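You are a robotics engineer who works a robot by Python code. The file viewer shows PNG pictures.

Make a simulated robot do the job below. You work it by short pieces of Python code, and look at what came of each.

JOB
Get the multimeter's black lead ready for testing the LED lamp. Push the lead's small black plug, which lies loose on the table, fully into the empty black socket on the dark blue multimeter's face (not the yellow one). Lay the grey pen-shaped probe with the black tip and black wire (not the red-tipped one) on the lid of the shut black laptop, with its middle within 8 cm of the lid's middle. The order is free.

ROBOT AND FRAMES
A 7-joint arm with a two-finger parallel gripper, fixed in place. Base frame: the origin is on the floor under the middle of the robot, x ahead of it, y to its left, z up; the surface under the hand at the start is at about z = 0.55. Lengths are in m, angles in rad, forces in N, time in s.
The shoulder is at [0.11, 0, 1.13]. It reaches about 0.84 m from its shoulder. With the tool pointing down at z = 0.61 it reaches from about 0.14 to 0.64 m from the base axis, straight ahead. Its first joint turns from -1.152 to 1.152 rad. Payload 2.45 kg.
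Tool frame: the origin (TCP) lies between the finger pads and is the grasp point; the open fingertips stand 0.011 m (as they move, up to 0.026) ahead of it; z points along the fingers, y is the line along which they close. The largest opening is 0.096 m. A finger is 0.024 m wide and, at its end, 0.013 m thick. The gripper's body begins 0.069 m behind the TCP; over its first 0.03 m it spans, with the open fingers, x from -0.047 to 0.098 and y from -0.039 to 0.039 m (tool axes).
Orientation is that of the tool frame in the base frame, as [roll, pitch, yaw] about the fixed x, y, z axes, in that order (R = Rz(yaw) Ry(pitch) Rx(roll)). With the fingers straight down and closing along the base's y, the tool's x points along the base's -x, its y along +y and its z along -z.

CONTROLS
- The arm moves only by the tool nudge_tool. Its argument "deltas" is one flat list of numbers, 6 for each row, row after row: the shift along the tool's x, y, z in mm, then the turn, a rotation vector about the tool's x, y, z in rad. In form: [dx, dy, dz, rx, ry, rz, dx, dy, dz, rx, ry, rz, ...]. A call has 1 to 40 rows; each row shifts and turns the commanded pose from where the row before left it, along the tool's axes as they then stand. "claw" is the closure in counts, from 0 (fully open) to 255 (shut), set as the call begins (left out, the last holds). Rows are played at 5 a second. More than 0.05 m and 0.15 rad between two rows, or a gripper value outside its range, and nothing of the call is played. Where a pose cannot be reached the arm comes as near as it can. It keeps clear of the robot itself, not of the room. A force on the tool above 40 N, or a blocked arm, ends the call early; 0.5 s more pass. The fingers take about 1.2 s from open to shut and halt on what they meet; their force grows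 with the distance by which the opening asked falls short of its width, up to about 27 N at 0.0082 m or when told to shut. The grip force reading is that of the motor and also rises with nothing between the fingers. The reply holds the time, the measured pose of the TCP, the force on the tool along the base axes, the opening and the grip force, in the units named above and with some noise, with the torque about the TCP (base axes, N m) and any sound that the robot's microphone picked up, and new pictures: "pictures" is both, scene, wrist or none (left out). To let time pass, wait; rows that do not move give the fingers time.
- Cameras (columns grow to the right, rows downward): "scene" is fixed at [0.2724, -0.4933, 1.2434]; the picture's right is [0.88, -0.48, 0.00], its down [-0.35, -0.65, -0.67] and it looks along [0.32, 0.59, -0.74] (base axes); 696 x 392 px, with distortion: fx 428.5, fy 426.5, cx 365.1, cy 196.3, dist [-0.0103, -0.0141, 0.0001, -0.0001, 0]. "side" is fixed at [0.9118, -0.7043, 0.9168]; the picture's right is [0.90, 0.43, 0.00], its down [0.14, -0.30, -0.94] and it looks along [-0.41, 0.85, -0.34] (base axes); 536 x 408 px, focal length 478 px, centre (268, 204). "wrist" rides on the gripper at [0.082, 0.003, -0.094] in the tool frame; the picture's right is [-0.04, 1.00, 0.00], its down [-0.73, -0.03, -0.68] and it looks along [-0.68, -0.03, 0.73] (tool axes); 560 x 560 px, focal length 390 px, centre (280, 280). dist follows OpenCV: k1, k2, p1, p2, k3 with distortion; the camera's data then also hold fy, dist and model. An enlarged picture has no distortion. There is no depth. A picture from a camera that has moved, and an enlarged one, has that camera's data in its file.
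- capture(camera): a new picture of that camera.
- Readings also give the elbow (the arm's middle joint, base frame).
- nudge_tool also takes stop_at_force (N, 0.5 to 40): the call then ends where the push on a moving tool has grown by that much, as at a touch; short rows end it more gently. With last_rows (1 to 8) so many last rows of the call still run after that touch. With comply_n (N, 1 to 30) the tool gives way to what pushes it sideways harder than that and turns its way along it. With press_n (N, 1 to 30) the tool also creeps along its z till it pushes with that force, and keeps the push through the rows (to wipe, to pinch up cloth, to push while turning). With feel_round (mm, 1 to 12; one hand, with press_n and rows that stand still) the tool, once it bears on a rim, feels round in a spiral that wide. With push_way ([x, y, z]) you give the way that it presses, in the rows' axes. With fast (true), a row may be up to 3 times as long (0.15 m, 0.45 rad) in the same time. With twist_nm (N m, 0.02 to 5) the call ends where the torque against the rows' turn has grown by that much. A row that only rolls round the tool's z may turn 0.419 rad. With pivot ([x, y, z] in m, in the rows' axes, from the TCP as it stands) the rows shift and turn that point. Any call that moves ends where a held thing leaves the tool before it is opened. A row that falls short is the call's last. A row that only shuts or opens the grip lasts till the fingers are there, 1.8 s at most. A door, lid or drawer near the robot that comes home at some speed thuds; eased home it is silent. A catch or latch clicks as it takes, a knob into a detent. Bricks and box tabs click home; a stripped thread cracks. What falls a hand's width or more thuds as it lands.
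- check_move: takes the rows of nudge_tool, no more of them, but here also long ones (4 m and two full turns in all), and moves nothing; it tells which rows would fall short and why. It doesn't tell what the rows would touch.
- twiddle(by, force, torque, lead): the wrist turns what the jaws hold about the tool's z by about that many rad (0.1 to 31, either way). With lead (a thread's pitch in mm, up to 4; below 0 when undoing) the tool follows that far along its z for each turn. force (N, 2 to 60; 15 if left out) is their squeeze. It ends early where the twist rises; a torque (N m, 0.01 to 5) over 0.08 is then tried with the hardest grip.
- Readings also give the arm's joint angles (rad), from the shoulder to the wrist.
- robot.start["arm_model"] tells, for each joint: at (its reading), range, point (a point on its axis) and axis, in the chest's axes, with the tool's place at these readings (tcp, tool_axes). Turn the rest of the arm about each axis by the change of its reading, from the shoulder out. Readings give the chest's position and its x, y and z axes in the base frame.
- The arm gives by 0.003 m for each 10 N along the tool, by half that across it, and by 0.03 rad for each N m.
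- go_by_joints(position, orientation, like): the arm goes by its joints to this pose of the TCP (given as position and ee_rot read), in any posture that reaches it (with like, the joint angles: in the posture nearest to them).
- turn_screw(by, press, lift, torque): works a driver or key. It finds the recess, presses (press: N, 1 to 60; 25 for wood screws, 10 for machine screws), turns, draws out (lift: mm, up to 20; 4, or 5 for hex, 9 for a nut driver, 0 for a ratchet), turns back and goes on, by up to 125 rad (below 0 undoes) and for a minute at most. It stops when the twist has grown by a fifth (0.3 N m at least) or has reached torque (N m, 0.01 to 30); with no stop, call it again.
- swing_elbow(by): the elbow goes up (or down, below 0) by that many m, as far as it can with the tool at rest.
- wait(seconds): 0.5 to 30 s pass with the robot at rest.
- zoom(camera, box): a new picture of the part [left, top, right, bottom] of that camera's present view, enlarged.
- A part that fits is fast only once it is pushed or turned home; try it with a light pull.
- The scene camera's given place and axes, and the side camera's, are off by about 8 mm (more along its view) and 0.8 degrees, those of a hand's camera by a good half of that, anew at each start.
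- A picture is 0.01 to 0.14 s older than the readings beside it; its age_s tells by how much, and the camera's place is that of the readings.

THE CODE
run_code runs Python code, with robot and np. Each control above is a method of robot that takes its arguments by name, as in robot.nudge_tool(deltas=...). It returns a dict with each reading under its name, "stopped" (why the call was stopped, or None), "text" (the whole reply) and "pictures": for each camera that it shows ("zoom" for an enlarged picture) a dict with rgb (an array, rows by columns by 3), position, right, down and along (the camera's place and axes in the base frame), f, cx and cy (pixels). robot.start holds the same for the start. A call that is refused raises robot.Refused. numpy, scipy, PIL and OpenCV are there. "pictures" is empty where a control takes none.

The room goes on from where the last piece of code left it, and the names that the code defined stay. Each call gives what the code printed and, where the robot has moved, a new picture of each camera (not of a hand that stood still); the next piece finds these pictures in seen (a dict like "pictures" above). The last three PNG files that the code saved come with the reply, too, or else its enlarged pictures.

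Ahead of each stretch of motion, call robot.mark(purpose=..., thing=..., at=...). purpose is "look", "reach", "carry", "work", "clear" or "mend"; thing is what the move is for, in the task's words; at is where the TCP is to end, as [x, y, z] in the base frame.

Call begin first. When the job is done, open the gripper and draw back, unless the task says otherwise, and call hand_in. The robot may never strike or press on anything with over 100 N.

Request:
begin()

```text
The code runs in /workdir/runs/start0.
time_s: 0.0
position: [0.425, -0.093, 0.818]
ee_rot: [3.139, 0.0, 3.141]
contact_force: [0.2, -0.6, 1.0]
wrist_torque: [0.01, 0.02, 0.02]
finger_gap: 0.0957
grasp_force: 0.1
joint angles: [0.293, 0.84, 0.005, 2.157, -0.031, 0.145, -0.258]
elbow: [0.359, -0.0757, 1.3277]
chest position: [0.11, -0.0001, 1.1297]
chest axes: [[1.0, 0.0, 0.0], [0.0, 1.0, 0.0], [0.0, 0.0, 1.0]]
at 0 s; pictures: scene, wrist, side
```

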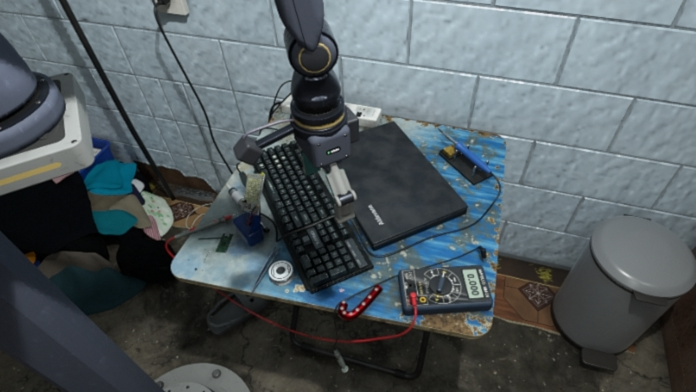

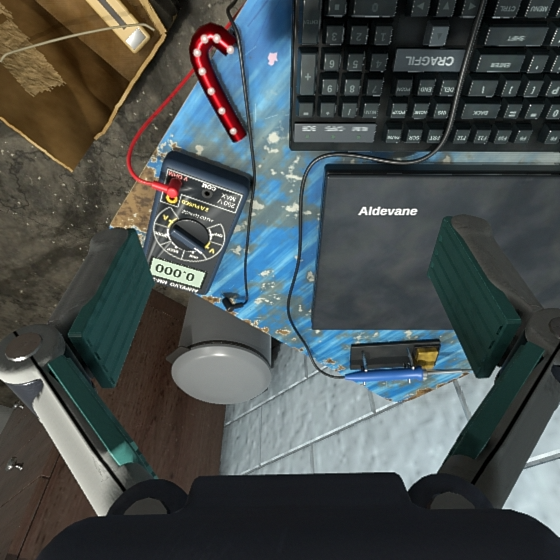

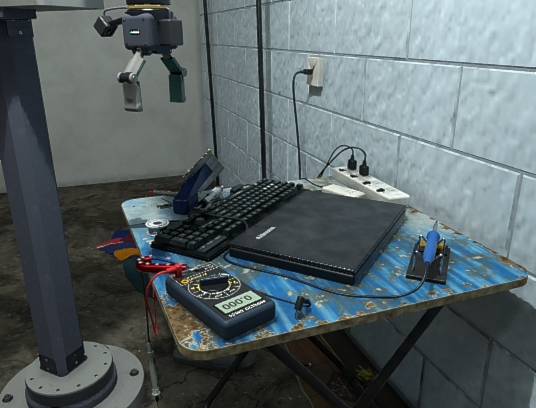

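```python
from PIL import Image
import cv2
print(robot.start.keys())
print(robot.start['arm_model'])
def sv(p,name):
    Image.fromarray(np.asarray(p['rgb']).astype(np.uint8)).save(name)
for k,p in robot.start['pictures'].items():
    print(k,{a:b for a,b in p.items() if a!='rgb'}, p['rgb'].shape)
r=robot.zoom(camera='scene',box=[150,130,330,330]); z1=r['pictures']['zoom']; sv(z1,'z1.png')
print({a:b for a,b in z1.items() if a!='rgb'}, z1['rgb'].shape)
r=robot.zoom(camera='scene',box=[380,220,520,340]); z2=r['pictures']['zoom']; sv(z2,'z2.png')
r=robot.zoom(camera='side',box=[110,130,290,290]); z3=r['pictures']['zoom']; sv(z3,'z3.png')
```

```text
dict_keys(['stopped', 'text', 'time_s', 'position', 'ee_rot', 'contact_force', 'wrist_torque', 'finger_gap', 'grasp_force', 'joint angles', 'elbow', 'chest position', 'chest axes', 'pictures', 'arm_model'])
{'at': [0.29269, 0.83968, 0.00576, 2.1567, -0.03072, 0.14521, -0.25831], 'range': [[-1.11701, 1.11701], [-1.46608, 2.05949], [-2.56563, 2.56563], [0.03491, 2.56563], [-2.86234, 2.86234], [-2.00713, 2.00713], [-3.00197, 3.00197]], 'point': [[0.0, 0.0, -0.116], [0.0, 0.0, 0.0], [0.0689, -0.0208, 0.0646], [0.2476, -0.0744, 0.1946], [0.2873, -0.0858, 0.1044], [0.3156, -0.0933, -0.0959], [0.3156, -0.0934, -0.1609]], 'axis': [[0.0, 0.0, -1.0], [0.2885, 0.9575, 0.0], [0.7128, -0.2148, 0.6677], [0.2848, 0.9586, 0.0043], [0.1399, -0.0371, -0.9895], [0.2555, 0.9668, -0.0002], [-0.0001, -0.0002, -1.0]], 'slides': [False, False, False, False, False, False, False], 'tcp': [0.3156, -0.0934, -0.3125], 'tool_axes': [[-1.0, 0.0, 0.0001], [0.0, 1.0, -0.0002], [-0.0001, -0.0002, -1.0]]}
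scene {'position': array([ 0.2724, -0.4933,  1.2434]), 'right': array([ 0.8795, -0.4759,  0.    ]), 'down': array([-0.3521, -0.6507, -0.6727]), 'along': array([ 0.3201,  0.5917, -0.7399]), 'f': 428.5, 'cx': 365.1, 'cy': 196.3, 'fy': 426.5, 'dist': array([-0.0103, -0.0141,  0.0001, -0.0001,  0.    ]), 'model': 'radial', 'age_s': 0.107} (392, 696, 3)
wrist {'position': array([ 0.3437, -0.0908,  0.9094]), 'right': array([ 4.050e-02,  9.992e-01, -9.000e-04]), 'down': array([ 0.7343, -0.0291,  0.6782]), 'along': array([ 0.6776, -0.0281, -0.7349]), 'f': 389.8, 'cx': 280.0, 'cy': 280.0, 'age_s': 0.081} (560, 560, 3)
side {'position': array([ 0.9118, -0.7043,  0.9168]), 'right': array([0.9025, 0.4306, 0.    ]), 'down': array([ 0.1448, -0.3034, -0.9418]), 'along': array([-0.4056,  0.85  , -0.3362]), 'f': 478.4, 'cx': 268.0, 'cy': 204.0, 'age_s': 0.088} (408, 536, 3)
{'position': array([ 0.2724, -0.4933,  1.2434]), 'right': array([ 0.8795, -0.4759,  0.    ]), 'down': array([-0.3521, -0.6507, -0.6727]), 'along': array([ 0.3201,  0.5917, -0.7399]), 'f': 826.4, 'cx': 590.3, 'cy': 129.0, 'age_s': 0.107} (390, 696, 3)
at 0 s; pictures: z1.png, z2.png, z3.png
```

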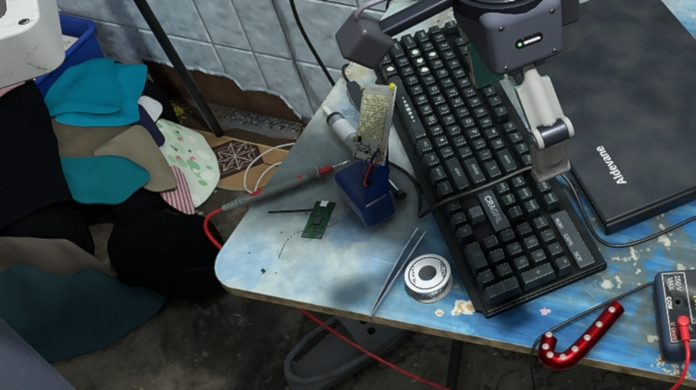

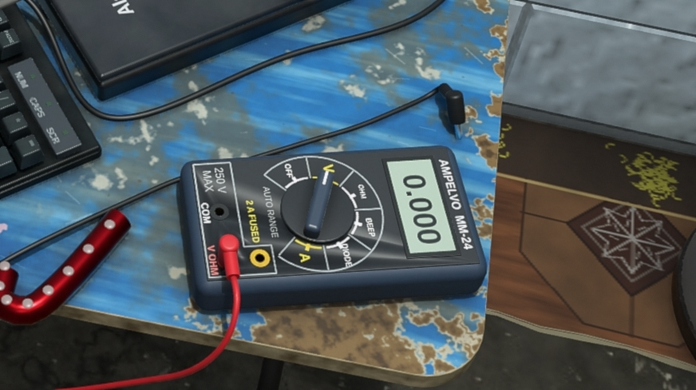

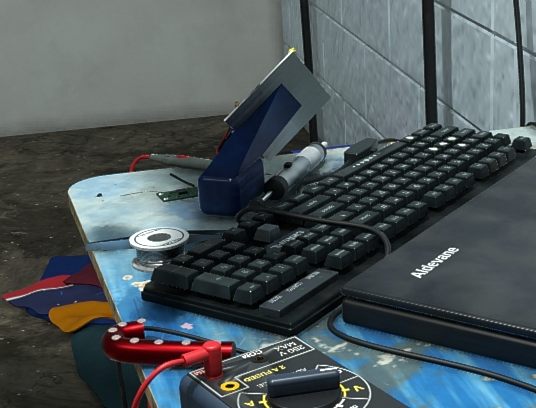

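```python
r=robot.zoom(camera='scene',box=[290,275,420,385]); z1=r['pictures']['zoom']; sv(z1,'z1.png')
r=robot.zoom(camera='side',box=[90,245,250,408]); z2=r['pictures']['zoom']; sv(z2,'z2.png')
r=robot.zoom(camera='wrist',box=[140,0,300,160]); z3=r['pictures']['zoom']; sv(z3,'z3.png')
```

```text
at 0 s; pictures: z1.png, z2.png, z3.png
```

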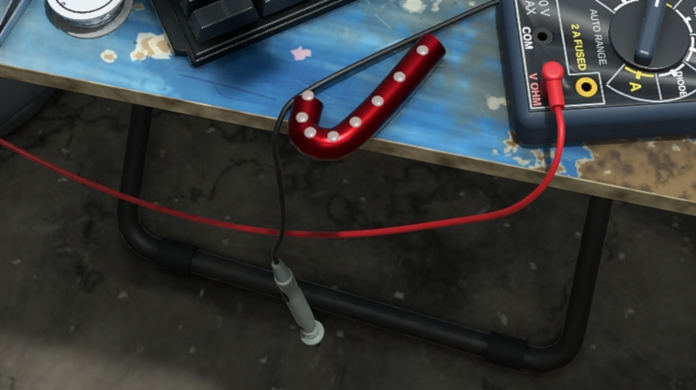

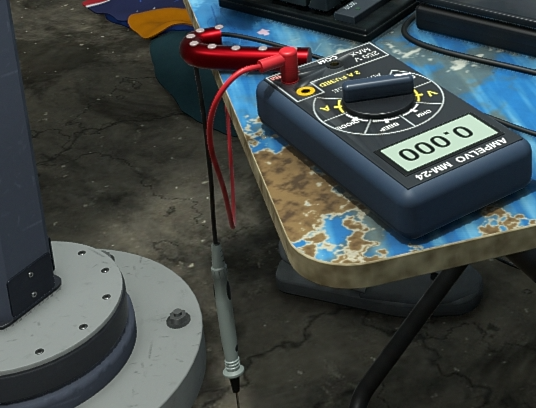

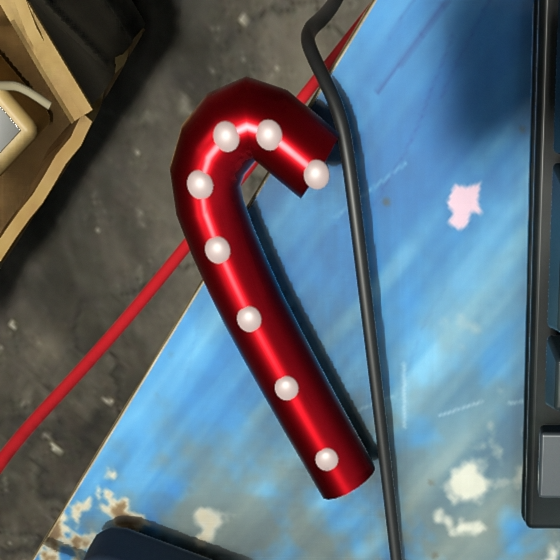

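```python
Z={}
Z['sc_probe']=z1; Z['si_probe']=z2; Z['wr_cane']=z3
def zoom(cam,box,name,key=None):
    r=robot.zoom(camera=cam,box=box); p=r['pictures']['zoom']; sv(p,name); Z[key or name]=p; return p
def ray(p,u,v):
    x=(u-p['cx'])/p['f']; y=(v-p['cy'])/p.get('fy',p['f'])
    if 'dist' in p:
        K=np.array([[p['f'],0,p['cx']],[0,p['fy'],p['cy']],[0,0,1]])
        x,y=cv2.undistortPoints(np.array([[[u,v]]],float),K,np.array(p['dist']))[0,0]
    d=np.array(p['along'])+x*np.array(p['right'])+y*np.array(p['down'])
    return np.array(p['position']),d/np.linalg.norm(d)
def onz(p,u,v,z):
    o,d=ray(p,u,v); return o+d*(z-o[2])/d[2]
def tri(*obs):
    A=np.zeros((3,3));b=np.zeros(3);rs=[]
    for p,u,v in obs:
        o,d=ray(p,u,v); M=np.eye(3)-np.outer(d,d); A+=M;b+=M@o; rs.append((o,M))
    X=np.linalg.solve(A,b)
    return X,[round(float(np.linalg.norm(M@(X-o))),4) for o,M in rs]
def proj(p,X):
    d=np.array(X)-p['position']; z=d@p['along']; x=d@p['right']/z; y=d@p['down']/z
    if 'dist' in p:
        k1,k2,p1,p2,k3=p['dist']; r2=x*x+y*y; s=1+k1*r2+k2*r2*r2
        x,y=x*s+2*p1*x*y+p2*(r2+2*x*x), y*s+p1*(r2+2*y*y)+2*p2*x*y
    return np.array([p['cx']+p['f']*x,p['cy']+p.get('fy',p['f'])*y])
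np.set_printoptions(precision=4,suppress=True)
zoom('wrist',[185,255,280,350],'z1.png','wr_plug')
zoom('side',[260,275,350,343],'z2.png','si_plug')
zoom('scene',[425,222,541,287],'z3.png','sc_plug')
```

```text
at 0 s; pictures: z1.png, z2.png, z3.png
```

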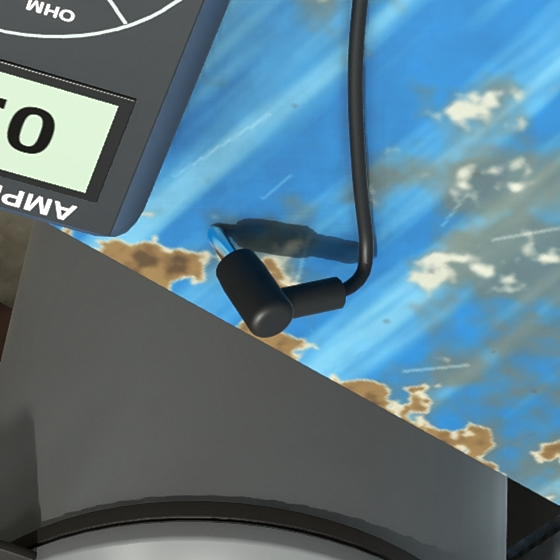

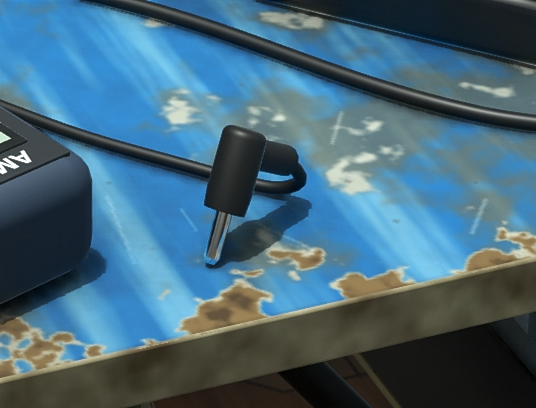

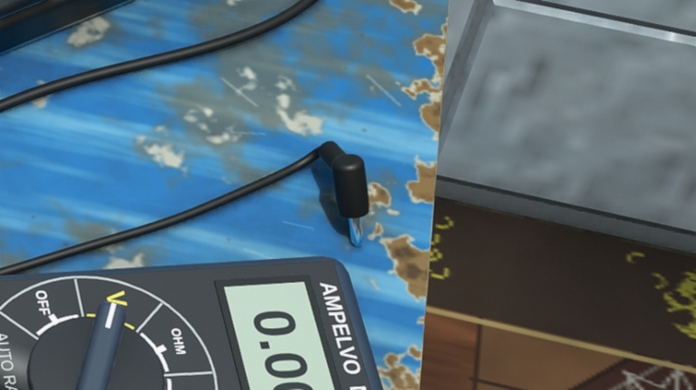

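```python
zoom('wrist',[155,145,255,245],'z1.png','wr_sock')
zoom('side',[160,245,250,313],'z2.png','si_sock')
zoom('scene',[380,260,496,325],'z3.png','sc_sock')
```

```text
at 0 s; pictures: z1.png, z2.png, z3.png
```

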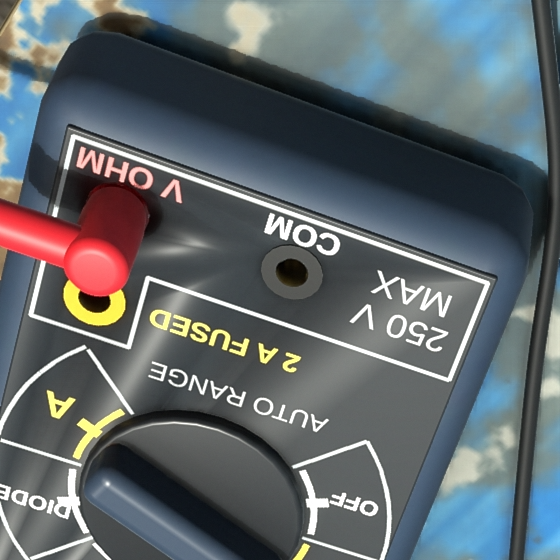

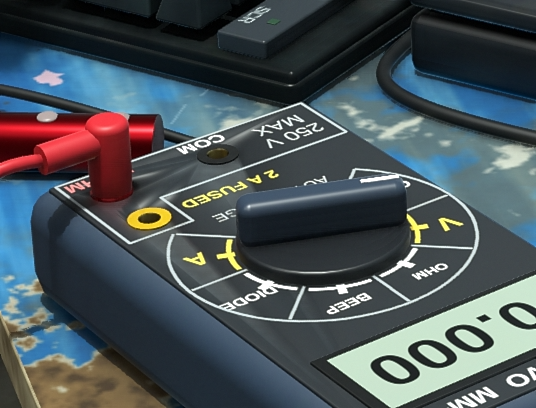

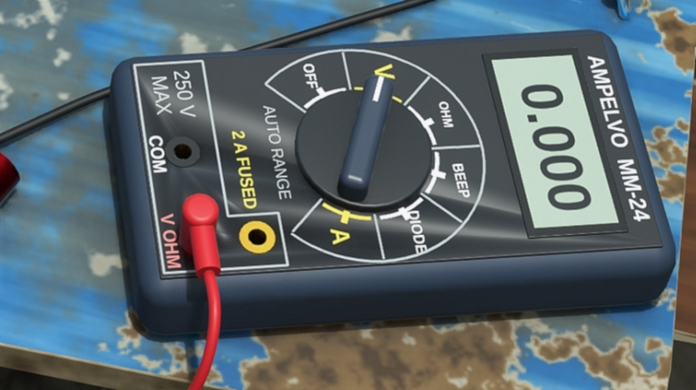

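```python
S=robot.start['pictures']
pts={
'com':[(Z['wr_sock'],291.5,271.5),(Z['si_sock'],217,154),(Z['sc_sock'],183.5,151.5)],
'yel':[(Z['wr_sock'],94,298),(Z['si_sock'],148.5,218),(Z['sc_sock'],257,237)],
'fr1':[(Z['wr_sock'],489,281),(Z['si_sock'],302,103),(Z['sc_sock'],135,65)],
'fr2':[(Z['wr_sock'],450,380),(Z['si_sock'],346,132),(Z['sc_sock'],202,60)],
'fr3':[(Z['wr_sock'],31,315),(Z['si_sock'],131,243),(Z['sc_sock'],288,266)],
'fr4':[(Z['wr_sock'],70,135),(Z['si_sock'],56,187),(Z['sc_sock'],163,274)],
'tip':[(Z['wr_plug'],215,229),(Z['si_plug'],211.5,262),(Z['sc_plug'],357,243)],
'top':[(Z['wr_plug'],270,317),(Z['si_plug'],244,133),(Z['sc_plug'],349,163)],
'tailend':[(Z['wr_plug'],342,292),(Z['si_plug'],288,158),(Z['sc_plug'],329,149)],
'probe_top':[(Z['si_probe'],216,245),(Z['sc_probe'],277,262)],
'probe_guard':[(Z['si_probe'],233,371),(Z['sc_probe'],312,333)],
}
for k,o in pts.items():
    print(k,*tri(*o))
    if len(o)==3: print('    ',tri(o[0],o[1])[0],tri(o[0],o[2])[0],tri(o[1],o[2])[0])
zoom('scene',[330,110,510,260],'z1.png','sc_lap')
zoom('side',[215,170,425,310],'z2.png','si_lap')
zoom('wrist',[270,120,560,410],'z3.png','wr_lap')
```

```text
com [ 0.5351 -0.1739  0.5745] [0.0042, 0.0078, 0.0107]
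     [ 0.5345 -0.1679  0.5786] [ 0.542  -0.1748  0.5554] [ 0.5353 -0.179   0.5782]
yel [ 0.5386 -0.2089  0.5748] [0.0039, 0.0076, 0.0103]
     [ 0.5381 -0.2029  0.5786] [ 0.5446 -0.2111  0.558 ] [ 0.5386 -0.2132  0.5782]
fr1 [ 0.5388 -0.1401  0.574 ] [0.0043, 0.0083, 0.0114]
     [ 0.5383 -0.1341  0.5782] [ 0.5466 -0.1395  0.5526] [ 0.5391 -0.1458  0.5778]
fr2 [ 0.558  -0.1491  0.5743] [0.0043, 0.0078, 0.011]
     [ 0.5576 -0.1433  0.5783] [ 0.5656 -0.149   0.5552] [ 0.558  -0.1544  0.5778]
fr3 [ 0.5416 -0.2208  0.5746] [0.0038, 0.0078, 0.0104]
     [ 0.5411 -0.2146  0.5785] [ 0.5474 -0.2234  0.5581] [ 0.5415 -0.2249  0.578 ]
fr4 [ 0.5083 -0.2057  0.5745] [0.0036, 0.0079, 0.0104]
     [ 0.508  -0.1997  0.5786] [ 0.5134 -0.208   0.5572] [ 0.5084 -0.2097  0.5778]
tip [ 0.7015 -0.1865  0.5446] [0.0038, 0.0081, 0.0108]
     [ 0.7015 -0.1808  0.5477] [ 0.7098 -0.1879  0.5295] [ 0.7008 -0.1914  0.5482]
top [ 0.7031 -0.1721  0.5707] [0.0039, 0.0082, 0.0108]
     [ 0.7029 -0.1662  0.5739] [ 0.7114 -0.173   0.5562] [ 0.7025 -0.1773  0.5743]
tailend [ 0.709  -0.1582  0.558 ] [0.0041, 0.0083, 0.0112]
     [ 0.7089 -0.1523  0.5613] [ 0.718  -0.1587  0.5425] [ 0.7083 -0.1638  0.5619]
probe_top [ 0.3933 -0.1394  0.3802] [0.0098, 0.0098]
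probe_guard [ 0.4067 -0.1505  0.2798] [0.0106, 0.0106]
at 0 s; pictures: z1.png, z2.png, z3.png
```

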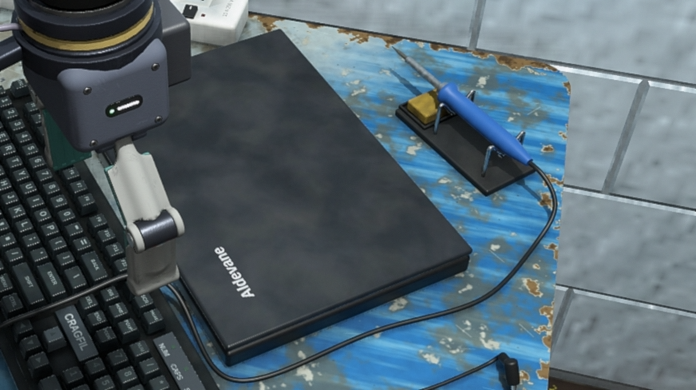

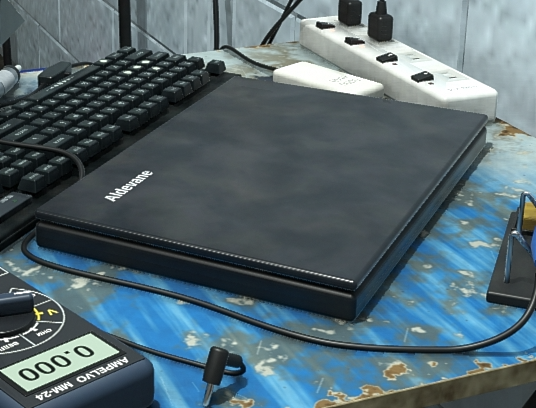

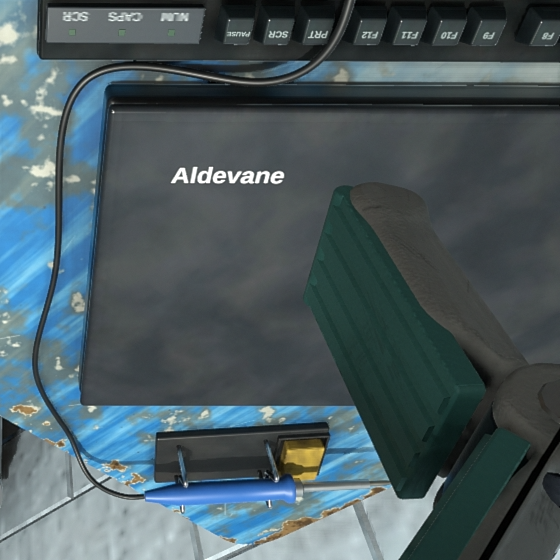

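```python
zoom('scene',[285,315,401,380],'z1.png','sc_probe2')
zoom('side',[105,338,197,408],'z2.png','si_probe2')
zoom('side',[100,250,220,342],'z3.png','si_wire')
```

```text
at 0 s; pictures: z1.png, z2.png, z3.png
```

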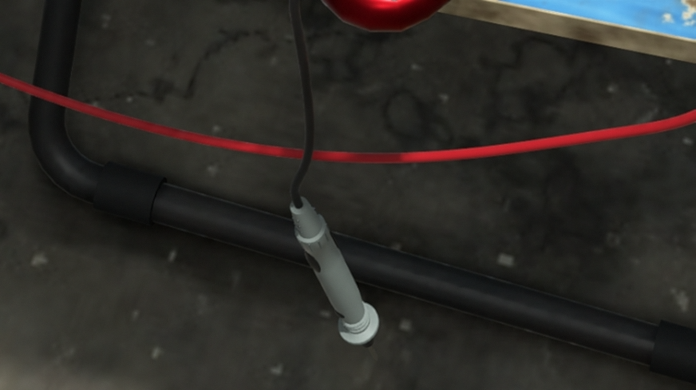

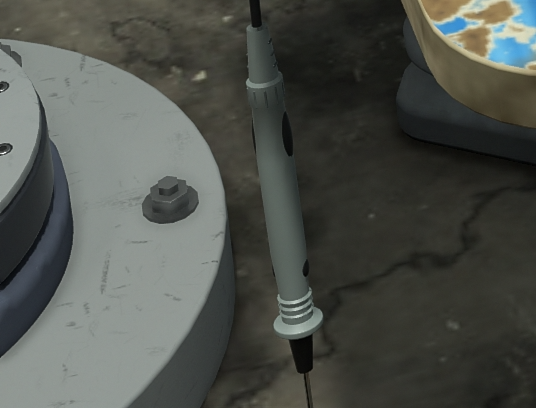

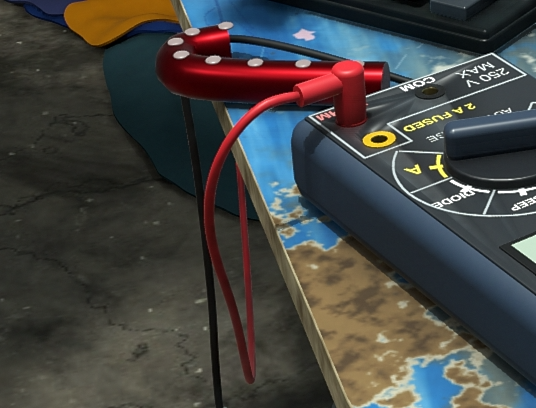

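```python
from scipy.optimize import least_squares
from scipy.spatial.transform import Rotation as Rot
def Rof(e): return Rot.from_euler('xyz',e).as_matrix()
pts.update({
'c1':[(Z['wr_cane'],327,459.5),(Z['si_wire'],303,64),(Z['sc_probe'],422.5,50)],
'c2':[(Z['wr_cane'],287,387.5),(Z['si_wire'],256,62),(Z['sc_probe'],398.5,77)],
'c3':[(Z['wr_cane'],248.5,319),(Z['si_wire'],213.5,59.5),(Z['sc_probe'],377,101)],
'c4':[(Z['wr_cane'],217,249.5),(Z['si_wire'],180.5,54.5),(Z['sc_probe'],355.5,122)],
'c8':[(Z['wr_cane'],316,174),(Z['si_wire'],225.5,26),(Z['sc_probe'],307.5,95.5)],
'lap1':[(Z['wr_lap'],110,106),(Z['si_lap'],37,211),(Z['sc_lap'],225,351)],
'lap2':[(Z['wr_lap'],82,404),(Z['si_lap'],355,282),(Z['sc_lap'],472,249)],
'lap3':[(Z['si_lap'],486,114),(Z['sc_lap'],279,28)],
'probe_top':[(Z['si_probe2'],256.5,27),(Z['sc_probe2'],298,203)],
'probe_sh':[(Z['si_probe2'],265,81),(Z['sc_probe2'],312,233)],
'probe_guard':[(Z['si_probe2'],298,322),(Z['sc_probe2'],358.5,323)],
})
for k in ['c1','c2','c3','c4','c8','lap1','lap2','lap3']:
    print(k,*tri(*pts[k]))
```

```text
c1 [ 0.4757 -0.1486  0.5645] [0.0113, 0.007, 0.0088]
c2 [ 0.4584 -0.1556  0.5639] [0.0104, 0.0063, 0.009]
c3 [ 0.4429 -0.1619  0.5637] [0.0096, 0.006, 0.0091]
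c4 [ 0.4286 -0.166   0.5634] [0.0085, 0.0058, 0.0098]
c8 [ 0.4177 -0.1379  0.5585] [0.0043, 0.0083, 0.0113]
lap1 [ 0.5228 -0.0579  0.5689] [0.0043, 0.0105, 0.0139]
lap2 [ 0.747  -0.0681  0.571 ] [0.0041, 0.0094, 0.012]
lap3 [0.761  0.2498 0.5746] [0.0126, 0.0126]
at 0 s; pictures: none, as the robot has not moved
```

```python
pts.update({
'c1':[(Z['wr_cane'],327,459.5),(Z['sc_probe'],422.5,50)],
'c2':[(Z['wr_cane'],287,387.5),(Z['si_wire'],303,64),(Z['sc_probe'],398.5,77)],
'c3':[(Z['wr_cane'],248.5,319),(Z['si_wire'],256,62),(Z['sc_probe'],377,101)],
'c4':[(Z['wr_cane'],217,249.5),(Z['si_wire'],213.5,59.5),(Z['sc_probe'],355.5,122)],
'c5':[(Z['wr_cane'],200,184),(Z['si_wire'],180.5,54.5),(Z['sc_probe'],333,136)],
})
def camname(p):
    if np.linalg.norm(p['position']-S['scene']['position'])<1e-3: return 0
    if np.linalg.norm(p['position']-S['side']['position'])<1e-3: return 1
    return 2
CAL=np.zeros((3,6))
def cor(p,cal=None):
    cal=CAL if cal is None else cal
    c=cal[camname(p)]
    Rc=np.array([p['right'],p['down'],p['along']]).T
    Rn=Rc@Rot.from_rotvec(c[3:]).as_matrix()
    q=dict(p); q['position']=p['position']+Rc@c[:3]; q['right'],q['down'],q['along']=Rn.T
    return q
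def ctri(*obs): return tri(*[(cor(p),u,v) for p,u,v in obs])
def bundle(pts,extra=None,sig=0.3):
    keys=list(pts); X0=np.array([ctri(*pts[k])[0] for k in keys])
    pri=np.array([[.005,.005,.009,.009,.009,.009]]*2+[[.003,.003,.005,.005,.005,.005]])
    def res(x):
        cal=x[:18].reshape(3,6); X=x[18:].reshape(-1,3); r=list((cal/pri).ravel())
        cache={}
        for k,Xk in zip(keys,X):
            for p,u,v in pts[k]:
                if id(p) not in cache: cache[id(p)]=cor(p,cal)
                r+=list((proj(cache[id(p)],Xk)-[u,v])/p['f']*430/sig)
        if extra: r+=list(extra(cal,dict(zip(keys,X))))
        return np.array(r)
    s=least_squares(res,np.r_[CAL.ravel(),X0.ravel()],x_scale=1e-3,loss='soft_l1',f_scale=2)
    return s.x[:18].reshape(3,6),dict(zip(keys,s.x[18:].reshape(-1,3))),s
def extra(cal,X):
    zs=[X[k][2] for k in ['fr1','fr2','fr3','fr4']]; zl=[X[k][2] for k in ['lap1','lap2','lap3']]
    return list((zs-np.mean(zs))/0.0003)+list((zl-np.mean(zl))/0.001)
CAL,X,s=bundle(pts,extra)
print(CAL,s.cost)
for k in X: print(k,X[k],ctri(*pts[k])[1])
zt=X['tip'][2]-0.002
print('table',zt)
print('edge',onz(cor(Z['sc_probe']),0,66,zt),onz(cor(Z['sc_probe']),690,198,zt),onz(cor(Z['wr_cane']),374,0,zt),onz(cor(Z['wr_cane']),35,560,zt))
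print('far edge',onz(cor(Z['wr_plug']),40,225,zt),onz(cor(Z['wr_plug']),560,505,zt))
print('wire',[onz(cor(Z['wr_cane']),u,v,zt+0.002) for u,v in [(396,555),(375,400),(357,220),(340,115)]],[onz(cor(Z['wr_plug']),u,v,zt+0.002) for u,v in [(358,0),(356,130)]])
```

```text
[[ 0.0013 -0.0091 -0.0036  0.0085 -0.006   0.0092]
 [ 0.0002  0.0028  0.0052 -0.0023 -0.0049  0.0064]
 [-0.0014 -0.0014 -0.0003 -0.0043  0.0004  0.0024]] 20.842442074217445
com [ 0.5342 -0.1703  0.5769] [0.0001, 0.0003, 0.0002]
yel [ 0.5377 -0.2053  0.5772] [0.0001, 0.0002, 0.0002]
fr1 [ 0.5378 -0.1366  0.5766] [0.0001, 0.0001, 0.0002]
fr2 [ 0.5572 -0.1457  0.5768] [0.0003, 0.0004, 0.0002]
fr3 [ 0.5408 -0.2172  0.5768] [0.0001, 0.0001, 0.0002]
fr4 [ 0.5075 -0.2021  0.5769] [0.0003, 0.0003, 0.0003]
tip [ 0.7003 -0.1836  0.5469] [0.0001, 0.0001, 0.0001]
top [ 0.702  -0.1692  0.5729] [0.0002, 0.0001, 0.0002]
tailend [ 0.7078 -0.1553  0.5603] [0.0002, 0.0002, 0.0002]
probe_top [ 0.3891 -0.1287  0.3773] [0.0006, 0.0006]
probe_guard [ 0.4024 -0.1394  0.2753] [0.0002, 0.0002]
c1 [ 0.4814 -0.1395  0.5614] [0.0, 0.0]
c2 [ 0.463  -0.1472  0.5613] [0.0002, 0.0002, 0.0001]
c3 [ 0.4467 -0.1541  0.5617] [0.0001, 0.0001, 0.0001]
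c4 [ 0.4313 -0.1589  0.5616] [0.0002, 0.0, 0.0002]
c8 [ 0.417  -0.1341  0.5613] [0.0001, 0.0001, 0.0001]
lap1 [ 0.522  -0.055   0.5722] [0.0006, 0.0018, 0.0019]
lap2 [ 0.746  -0.0654  0.5732] [0.0002, 0.0002, 0.0001]
lap3 [0.761  0.2639 0.5729] [0.0003, 0.0003]
probe_sh [ 0.3918 -0.1321  0.3592] [0.0008, 0.0008]
c5 [ 0.4178 -0.1604  0.5616] [0.0002, 0.0003, 0.0003]
table 0.5449413256653936
edge [ 0.2854 -0.0311  0.5449] [ 0.561  -0.2673  0.5449] [ 0.3877 -0.1191  0.5449] [ 0.513  -0.2279  0.5449]
far edge [ 0.6994 -0.223   0.5449] [ 0.8042 -0.1112  0.5449]
wire [array([ 0.5148, -0.1255,  0.5469]), array([ 0.4721, -0.1271,  0.5469]), array([ 0.4301, -0.1273,  0.5469]), array([ 0.4085, -0.1288,  0.5469])] [array([ 0.6363, -0.1452,  0.5469]), array([ 0.6719, -0.1493,  0.5469])]
at 0 s; pictures: none, as the robot has not moved
```

```python
ims=[Z['si_probe2']['rgb']]; ims2=[Z['sc_probe2']['rgb']]
for i in range(2):
    r=robot.wait(seconds=0.5)
    ims.append(robot.zoom(camera='side',box=[105,338,197,408])['pictures']['zoom']['rgb'])
    ims2.append(robot.zoom(camera='scene',box=[285,315,401,380])['pictures']['zoom']['rgb'])
print(r['text'])
Image.fromarray(np.hstack([i[:,180:400] for i in ims]).astype(np.uint8)).save('z1.png')
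Image.fromarray(np.hstack([i[:,220:440] for i in ims2]).astype(np.uint8)).save('z2.png')
zoom('side',[260,275,350,343],'z3.png','si_plug1')
```

```text
time_s: 1.0
position: [0.425, -0.093, 0.818]
ee_rot: [3.139, 0.0, 3.141]
contact_force: [-0.4, 0.0, 0.3]
mean force: [0.01, 0.22, -0.4]
wrist_torque: [-0.03, 0.01, 0.0]
finger_gap: 0.0957
grasp_force: 0.0
joint angles: [0.293, 0.84, 0.005, 2.157, -0.031, 0.145, -0.258]
elbow: [0.359, -0.0757, 1.3277]
chest position: [0.11, -0.0001, 1.1297]
chest axes: [[1.0, 0.0, 0.0], [0.0, 1.0, 0.0], [0.0, 0.0, 1.0]]
at 1 s; pictures: scene, wrist, side, z1.png, z2.png, z3.png
```

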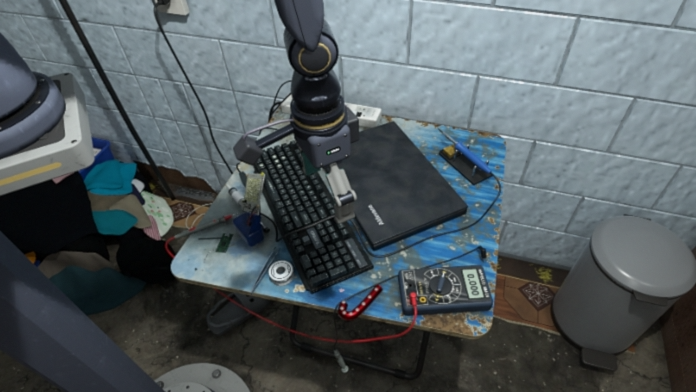

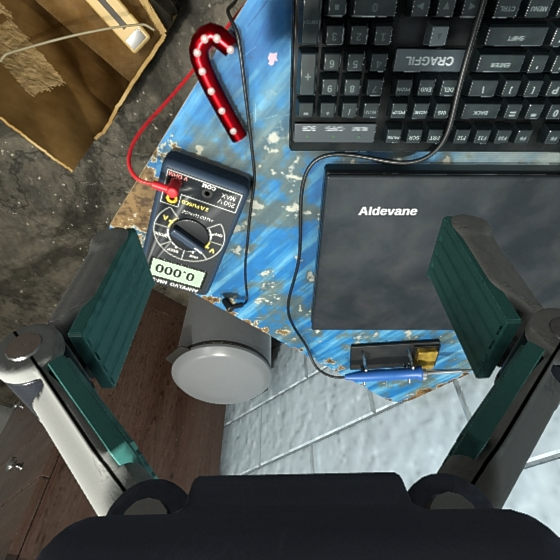

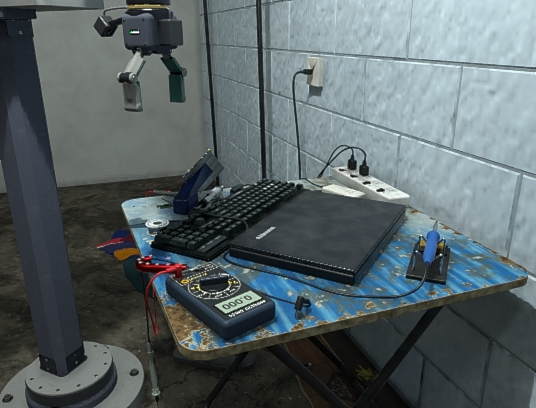

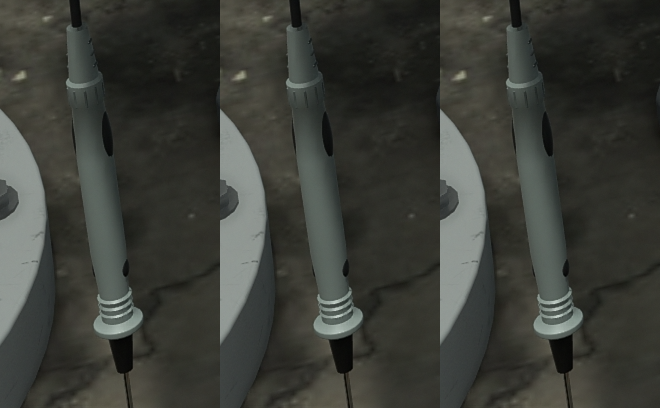

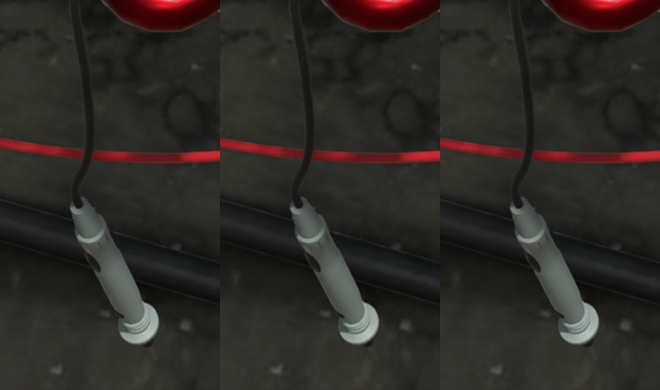

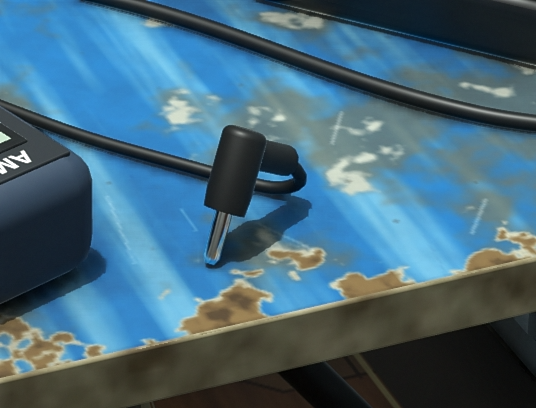

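```python
AM=robot.start['arm_model']; CH=np.array([0.11,0,1.13])
Q0=np.array(AM['at']); QR=np.array(AM['range'])
def fk(q,all=False):
    R=np.eye(3); t=np.zeros(3); P=[]
    for i in range(7):
        p=np.array(AM['point'][i]); a=np.array(AM['axis'][i]); a=a/np.linalg.norm(a)
        P.append(R@p+t+CH)
        Ri=Rot.from_rotvec(a*(q[i]-Q0[i])).as_matrix()
        t=R@(p-Ri@p)+t; R=R@Ri
    out=(R@np.array(AM['tcp'])+t+CH, R@np.array(AM['tool_axes']).T)
    return out+(np.array(P),) if all else out
def ik(p,R,q0):
    def f(q):
        a,b=fk(q); return np.r_[(a-p)*1000,Rot.from_matrix(b@R.T).as_rotvec()*300,(q-q0)*0.3]
    s=least_squares(f,np.clip(q0,QR[:,0]+1e-3,QR[:,1]-1e-3),bounds=(QR[:,0],QR[:,1]))
    return s.x,np.linalg.norm(s.fun[:6])
for e in [0.035,0.1,0.2,0.3,0.4,0.5,0.6,0.8]:
    q=Q0.copy(); q[3]=e; print(e,np.linalg.norm(fk(q,True)[2][5]-CH))
def unit(v): v=np.array(v,float); return v/np.linalg.norm(v)
def frame(z,x):
    z=unit(z); x=np.array(x,float); x=unit(x-z*(x@z)); return np.array([x,np.cross(z,x),z]).T
def hv(az): return np.array([np.cos(np.radians(az)),np.sin(np.radians(az)),0])
def ori(az_x,tilt):
    # tool x toward azimuth az_x; tilt>0: fingers lean toward that side (camera on top)
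    t=np.radians(tilt); return frame(hv(az_x)*np.sin(t)+np.array([0,0,-np.cos(t)]),hv(az_x))
last=r
def pose(r=None):
    r=r or last; return np.array(r['position']),Rof(r['ee_rot'])
CMD=pose()
def rows_for(poses,start=None):
    p,R=start or CMD; out=[]
    for p2,R2 in poses:
        out+=list(R.T@(np.array(p2)-p)*1000)+list(Rot.from_matrix(R.T@R2).as_rotvec()); p,R=np.array(p2),R2
    return [float(x) for x in out]
def check(poses):
    return robot.check_move(deltas=rows_for(poses))['text']
for tilt in [25,30,35,40]:
    t=np.radians(tilt); z=hv(-16.3)*np.sin(t)+np.array([0,0,-np.cos(t)])
    for sx in (1,-1):
        R=frame(z,hv(73.7)*sx); p=np.array([0.702,-0.171,0.568])-0.018*z
        print(tilt,sx,p,check([(p-0.08*z,R),(p,R)]))
```

```text
0.035 0.6209305897793554
0.1 0.6220558311222427
0.2 0.6225059080837191
0.3 0.6214024838250172
0.4 0.6187483293716876
0.5 0.614550110475766
0.6 0.6088183718448804
0.8 0.5928157506917725
25 1 [ 0.6947 -0.1689  0.5843] would fall short: row 2 (row 2: joint 2 at its end (1 is at the shoulder); short by 0.004 m and 0.0 rad; no clear posture reaches the last pose from here)
25 -1 [ 0.6947 -0.1689  0.5843] every row is in reach
30 1 [ 0.6934 -0.1685  0.5836] every row is in reach
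30 -1 [ 0.6934 -0.1685  0.5836] every row is in reach
35 1 [ 0.6921 -0.1681  0.5827] every row is in reach
35 -1 [ 0.6921 -0.1681  0.5827] every row is in reach
40 1 [ 0.6909 -0.1678  0.5818] every row is in reach
40 -1 [ 0.6909 -0.1678  0.5818] every row is in reach
at 1 s; pictures: scene, wrist, side
```

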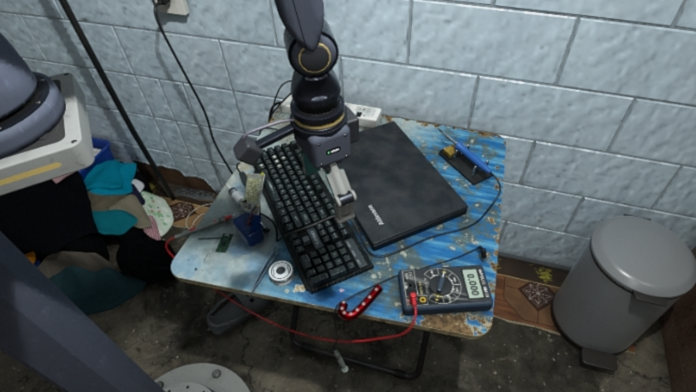

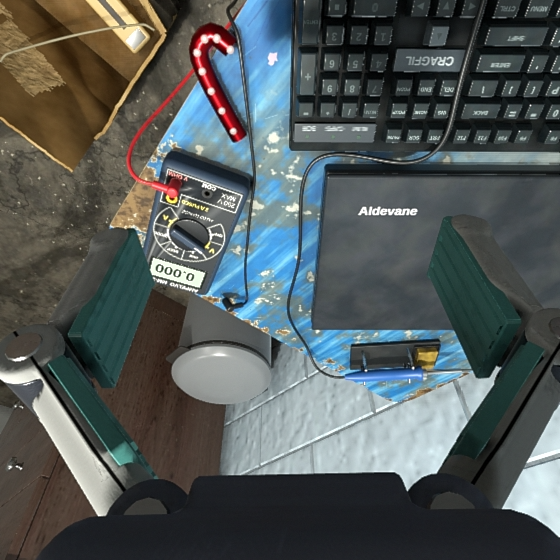

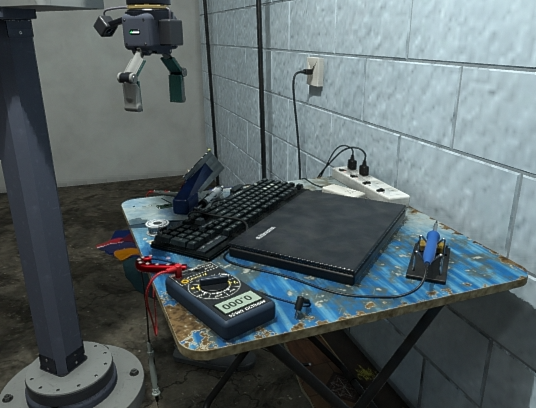

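```python
def curve_tri(pa,uv,pb,poly):
    o,d=ray(cor(pa),*uv); pb=cor(pb); poly=np.array(poly,float); res=[]
    ts=np.linspace(0.05,1.3,5000); Q=np.array([proj(pb,o+t*d) for t in ts])
    for a,b in zip(poly[:-1],poly[1:]):
        e=b-a; s_=(Q-a)@e/(e@e); c=(Q-a)@np.array([-e[1],e[0]])
        for i in np.where((c[:-1]*c[1:]<=0)&(s_[:-1]>=-0.02)&(s_[:-1]<=1.02))[0]: res.append(o+ts[i]*d)
    return res
NOUT=unit([-0.651,-0.759,0]); E0=np.array([0.3877,-0.1191,0.545])
red_side=[(300,97),(265,104),(235,130),(215,170),(209,210),(213,260),(228,300),(240,345),(247,378),(251,382),(252,360),(250,300),(246,220),(240,180)]
blk_side=[(186,100),(193,160),(203,230),(211,280),(214,340),(218,408)]
for uv in [(0,80),(100,118),(200,143),(305,155),(400,158),(500,151),(600,136),(690,120)]:
    print('red',uv,[(x,round((x-E0)@NOUT,4)) for x in curve_tri(Z['sc_probe2'],uv,Z['si_wire'],red_side)])
for uv in [(296,5),(303,55),(309,100),(309,140),(304,165)]:
    print('blk',uv,[(x,round((x-E0)@NOUT,4)) for x in curve_tri(Z['sc_probe2'],uv,Z['si_wire'],blk_side)])
G=np.array([0.388,-0.130,0.400])
for az,tilt in [(215,42),(220,42),(225,40),(220,40),(220,45)]:
    R=ori(az,-tilt); p=G-0.015*R[:,2]
    pre=p+hv(az)*0.06+np.array([0,0,0.03])
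    print(az,tilt,p,check([(np.array([0.32,-0.19,0.62]),ori((180+az)/2,-tilt/2)),(pre,R),(p,R)]),ik(p,R,Q0))
```

```text
red (0, 80) [(array([ 0.3135, -0.0396,  0.3879]), np.float64(-0.012)), (array([ 0.3152, -0.0191,  0.3487]), np.float64(-0.0287))]
red (100, 118) [(array([ 0.3408, -0.0619,  0.3705]), np.float64(-0.0129)), (array([ 0.3423, -0.0523,  0.3507]), np.float64(-0.0212))]
red (200, 143) [(array([ 0.3687, -0.089 ,  0.3724]), np.float64(-0.0104)), (array([ 0.3696, -0.0851,  0.3638]), np.float64(-0.014))]
red (305, 155) [(array([ 0.397 , -0.1201,  0.3927]), np.float64(-0.0053)), (array([ 0.3977, -0.1181,  0.3881]), np.float64(-0.0072))]
red (400, 158) [(array([ 0.4213, -0.1477,  0.4183]), np.float64(-0.0002)), (array([ 0.4221, -0.1457,  0.4136]), np.float64(-0.0022))]
red (500, 151) [(array([ 0.4448, -0.1756,  0.4533]), np.float64(0.0057)), (array([ 0.4466, -0.1723,  0.4448]), np.float64(0.002))]
red (600, 136) [(array([ 0.4655, -0.2028,  0.495 ]), np.float64(0.0129)), (array([ 0.4694, -0.197 ,  0.4797]), np.float64(0.006))]
red (690, 120) [(array([ 0.4817, -0.226 ,  0.5334]), np.float64(0.0199)), (array([ 0.4883, -0.2176,  0.5105]), np.float64(0.0092)), (array([ 0.4883, -0.2176,  0.5105]), np.float64(0.0092))]
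blk (296, 5) []
blk (303, 55) [(array([ 0.3957, -0.1361,  0.4993]), np.float64(0.0077))]
blk (309, 100) [(array([ 0.3961, -0.135 ,  0.4648]), np.float64(0.0066))]
blk (309, 140) [(array([ 0.3948, -0.1332,  0.4326]), np.float64(0.006))]
blk (304, 165) [(array([ 0.3924, -0.1317,  0.4126]), np.float64(0.0065))]
215 42 [ 0.3798 -0.1358  0.4111] would fall short: row 2, 3 (row 2: joint 1, 2 at its end (1 is at the shoulder); short by 0.043 m and 0.105 rad; no clear posture reaches the last pose from here) (array([ 0.9042,  2.0595, -0.0002,  1.1886, -1.3762, -0.6472, -0.1744]), np.float64(75.6576097638349))
220 42 [ 0.3803 -0.1365  0.4111] would fall short: row 2, 3 (row 2: joint 1, 2 at its end (1 is at the shoulder); short by 0.043 m and 0.122 rad; no clear posture reaches the last pose from here) (array([ 0.9047,  2.0595, -0.0002,  1.1585, -1.4947, -0.6359, -0.132 ]), np.float64(75.67917930486402))
225 40 [ 0.3812 -0.1368  0.4115] would fall short: row 2, 3 (row 2: joint 1, 2 at its end (1 is at the shoulder); short by 0.04 m and 0.122 rad; no clear posture reaches the last pose from here) (array([ 0.8843,  2.0595, -0.0002,  1.1292, -1.5902, -0.6045, -0.0916]), np.float64(71.64541885944516))
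220 40 [ 0.3806 -0.1362  0.4115] would fall short: row 2, 3 (row 2: joint 2 at its end (1 is at the shoulder); short by 0.04 m and 0.105 rad; no clear posture reaches the last pose from here) (array([ 0.8867,  2.0595, -0.0002,  1.1585, -1.471 , -0.6112, -0.1367]), np.float64(71.30612600027328))
220 45 [ 0.3799 -0.1368  0.4106] would fall short: row 2, 3 (row 2: joint 1, 2 at its end (1 is at the shoulder); short by 0.049 m and 0.14 rad; no clear posture reaches the last pose from here) (array([ 0.9307,  2.0595, -0.0002,  1.158 , -1.5288, -0.6723, -0.1252]), np.float64(82.49096499164283))
at 1 s; pictures: scene, wrist, side
```

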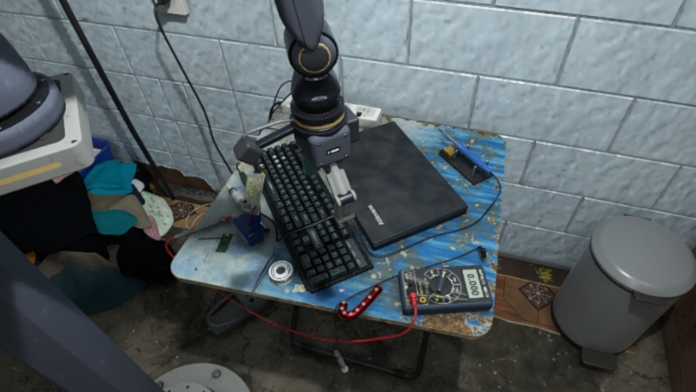

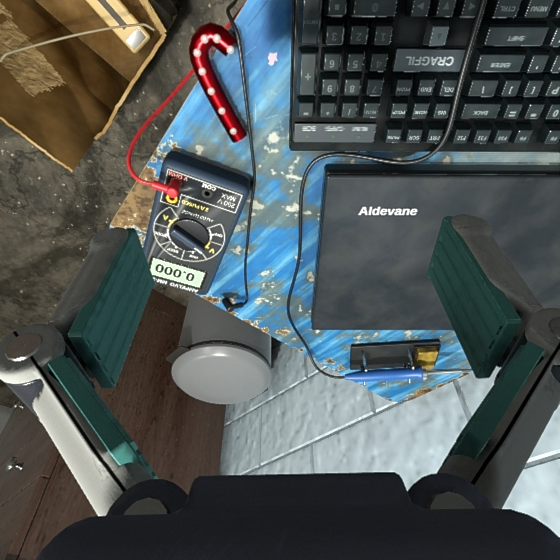

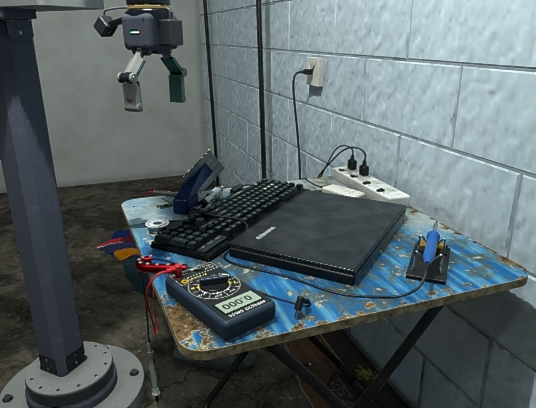

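```python
from scipy.spatial.transform import Slerp
from scipy.interpolate import CubicSpline, PchipInterpolator
def ease(n):
    t=np.arange(1,n+1)/n; return t*t*(3-2*t)
def line(p,R,step=0.04,rstep=0.13,start=None,n=None):
    p0,R0=start or CMD; p=np.array(p,float); rv=Rot.from_matrix(R0.T@R).as_rotvec()
    n=n or max(1,int(np.ceil(1.5*max(np.linalg.norm(p-p0)/step,np.linalg.norm(rv)/rstep))))
    return [(p0+(p-p0)*s,R0@Rot.from_rotvec(rv*s).as_matrix()) for s in ease(n)]
def play(poses,**kw):
    global CMD,last
    r=robot.nudge_tool(deltas=rows_for(poses),**kw); last=r
    CMD=(np.array(poses[-1][0]),poses[-1][1]); p,R=pose(r)
    print('stopped',r['stopped'],'t',r['time_s'],'pos',p,'err',p-CMD[0],Rot.from_matrix(R@CMD[1].T).as_rotvec(),'F',r['contact_force'],'gap',r['finger_gap'],r['grasp_force'],'q',r['joint angles'])
    if r['stopped']: CMD=(p,R); print(r['text'])
    return r
def plugR(tilt,az=-16.5):
    t=np.radians(tilt); z=hv(az)*np.sin(t)+np.array([0,0,-np.cos(t)]); return frame(z,-hv(az+90))
Rg=plugR(27); tipc=np.array([0.702,-0.169,0.562]); pg=tipc-0.025*Rg[:,2]
print(pg,ik(pg,Rg,Q0))
path=line(pg-0.055*Rg[:,2],Rg)
print(len(path),check(path+[(pg,Rg)]))
robot.mark(purpose='reach',thing='small black plug',at=[float(v) for v in pg])
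r=play(path,claw=178)
zoom('wrist',[190,150,370,330],'z1.png','w1_plug')
zoom('side',[230,215,370,325],'z2.png','s1_plug')
zoom('scene',[400,190,560,280],'z3.png','c1_plug')
```

```text
[ 0.6911 -0.1658  0.5843] (array([ 0.325 ,  1.9672,  0.1884,  0.4515, -0.4082,  0.2665, -1.3525]), np.float64(0.006613693370199435))
16 every row is in reach
stopped None t 4.7 pos [ 0.6667 -0.1594  0.6334] err [-0.0005 -0.0007  0.0001] [-0.003   0.0005  0.0008] F [-0.6, -1.2, -0.1] gap 0.0287 0.1 q [0.272, 1.648, -0.005, 1.016, -0.695, 0.009, -0.862]
at 5 s; pictures: scene, wrist, side, z1.png, z2.png, z3.png
```

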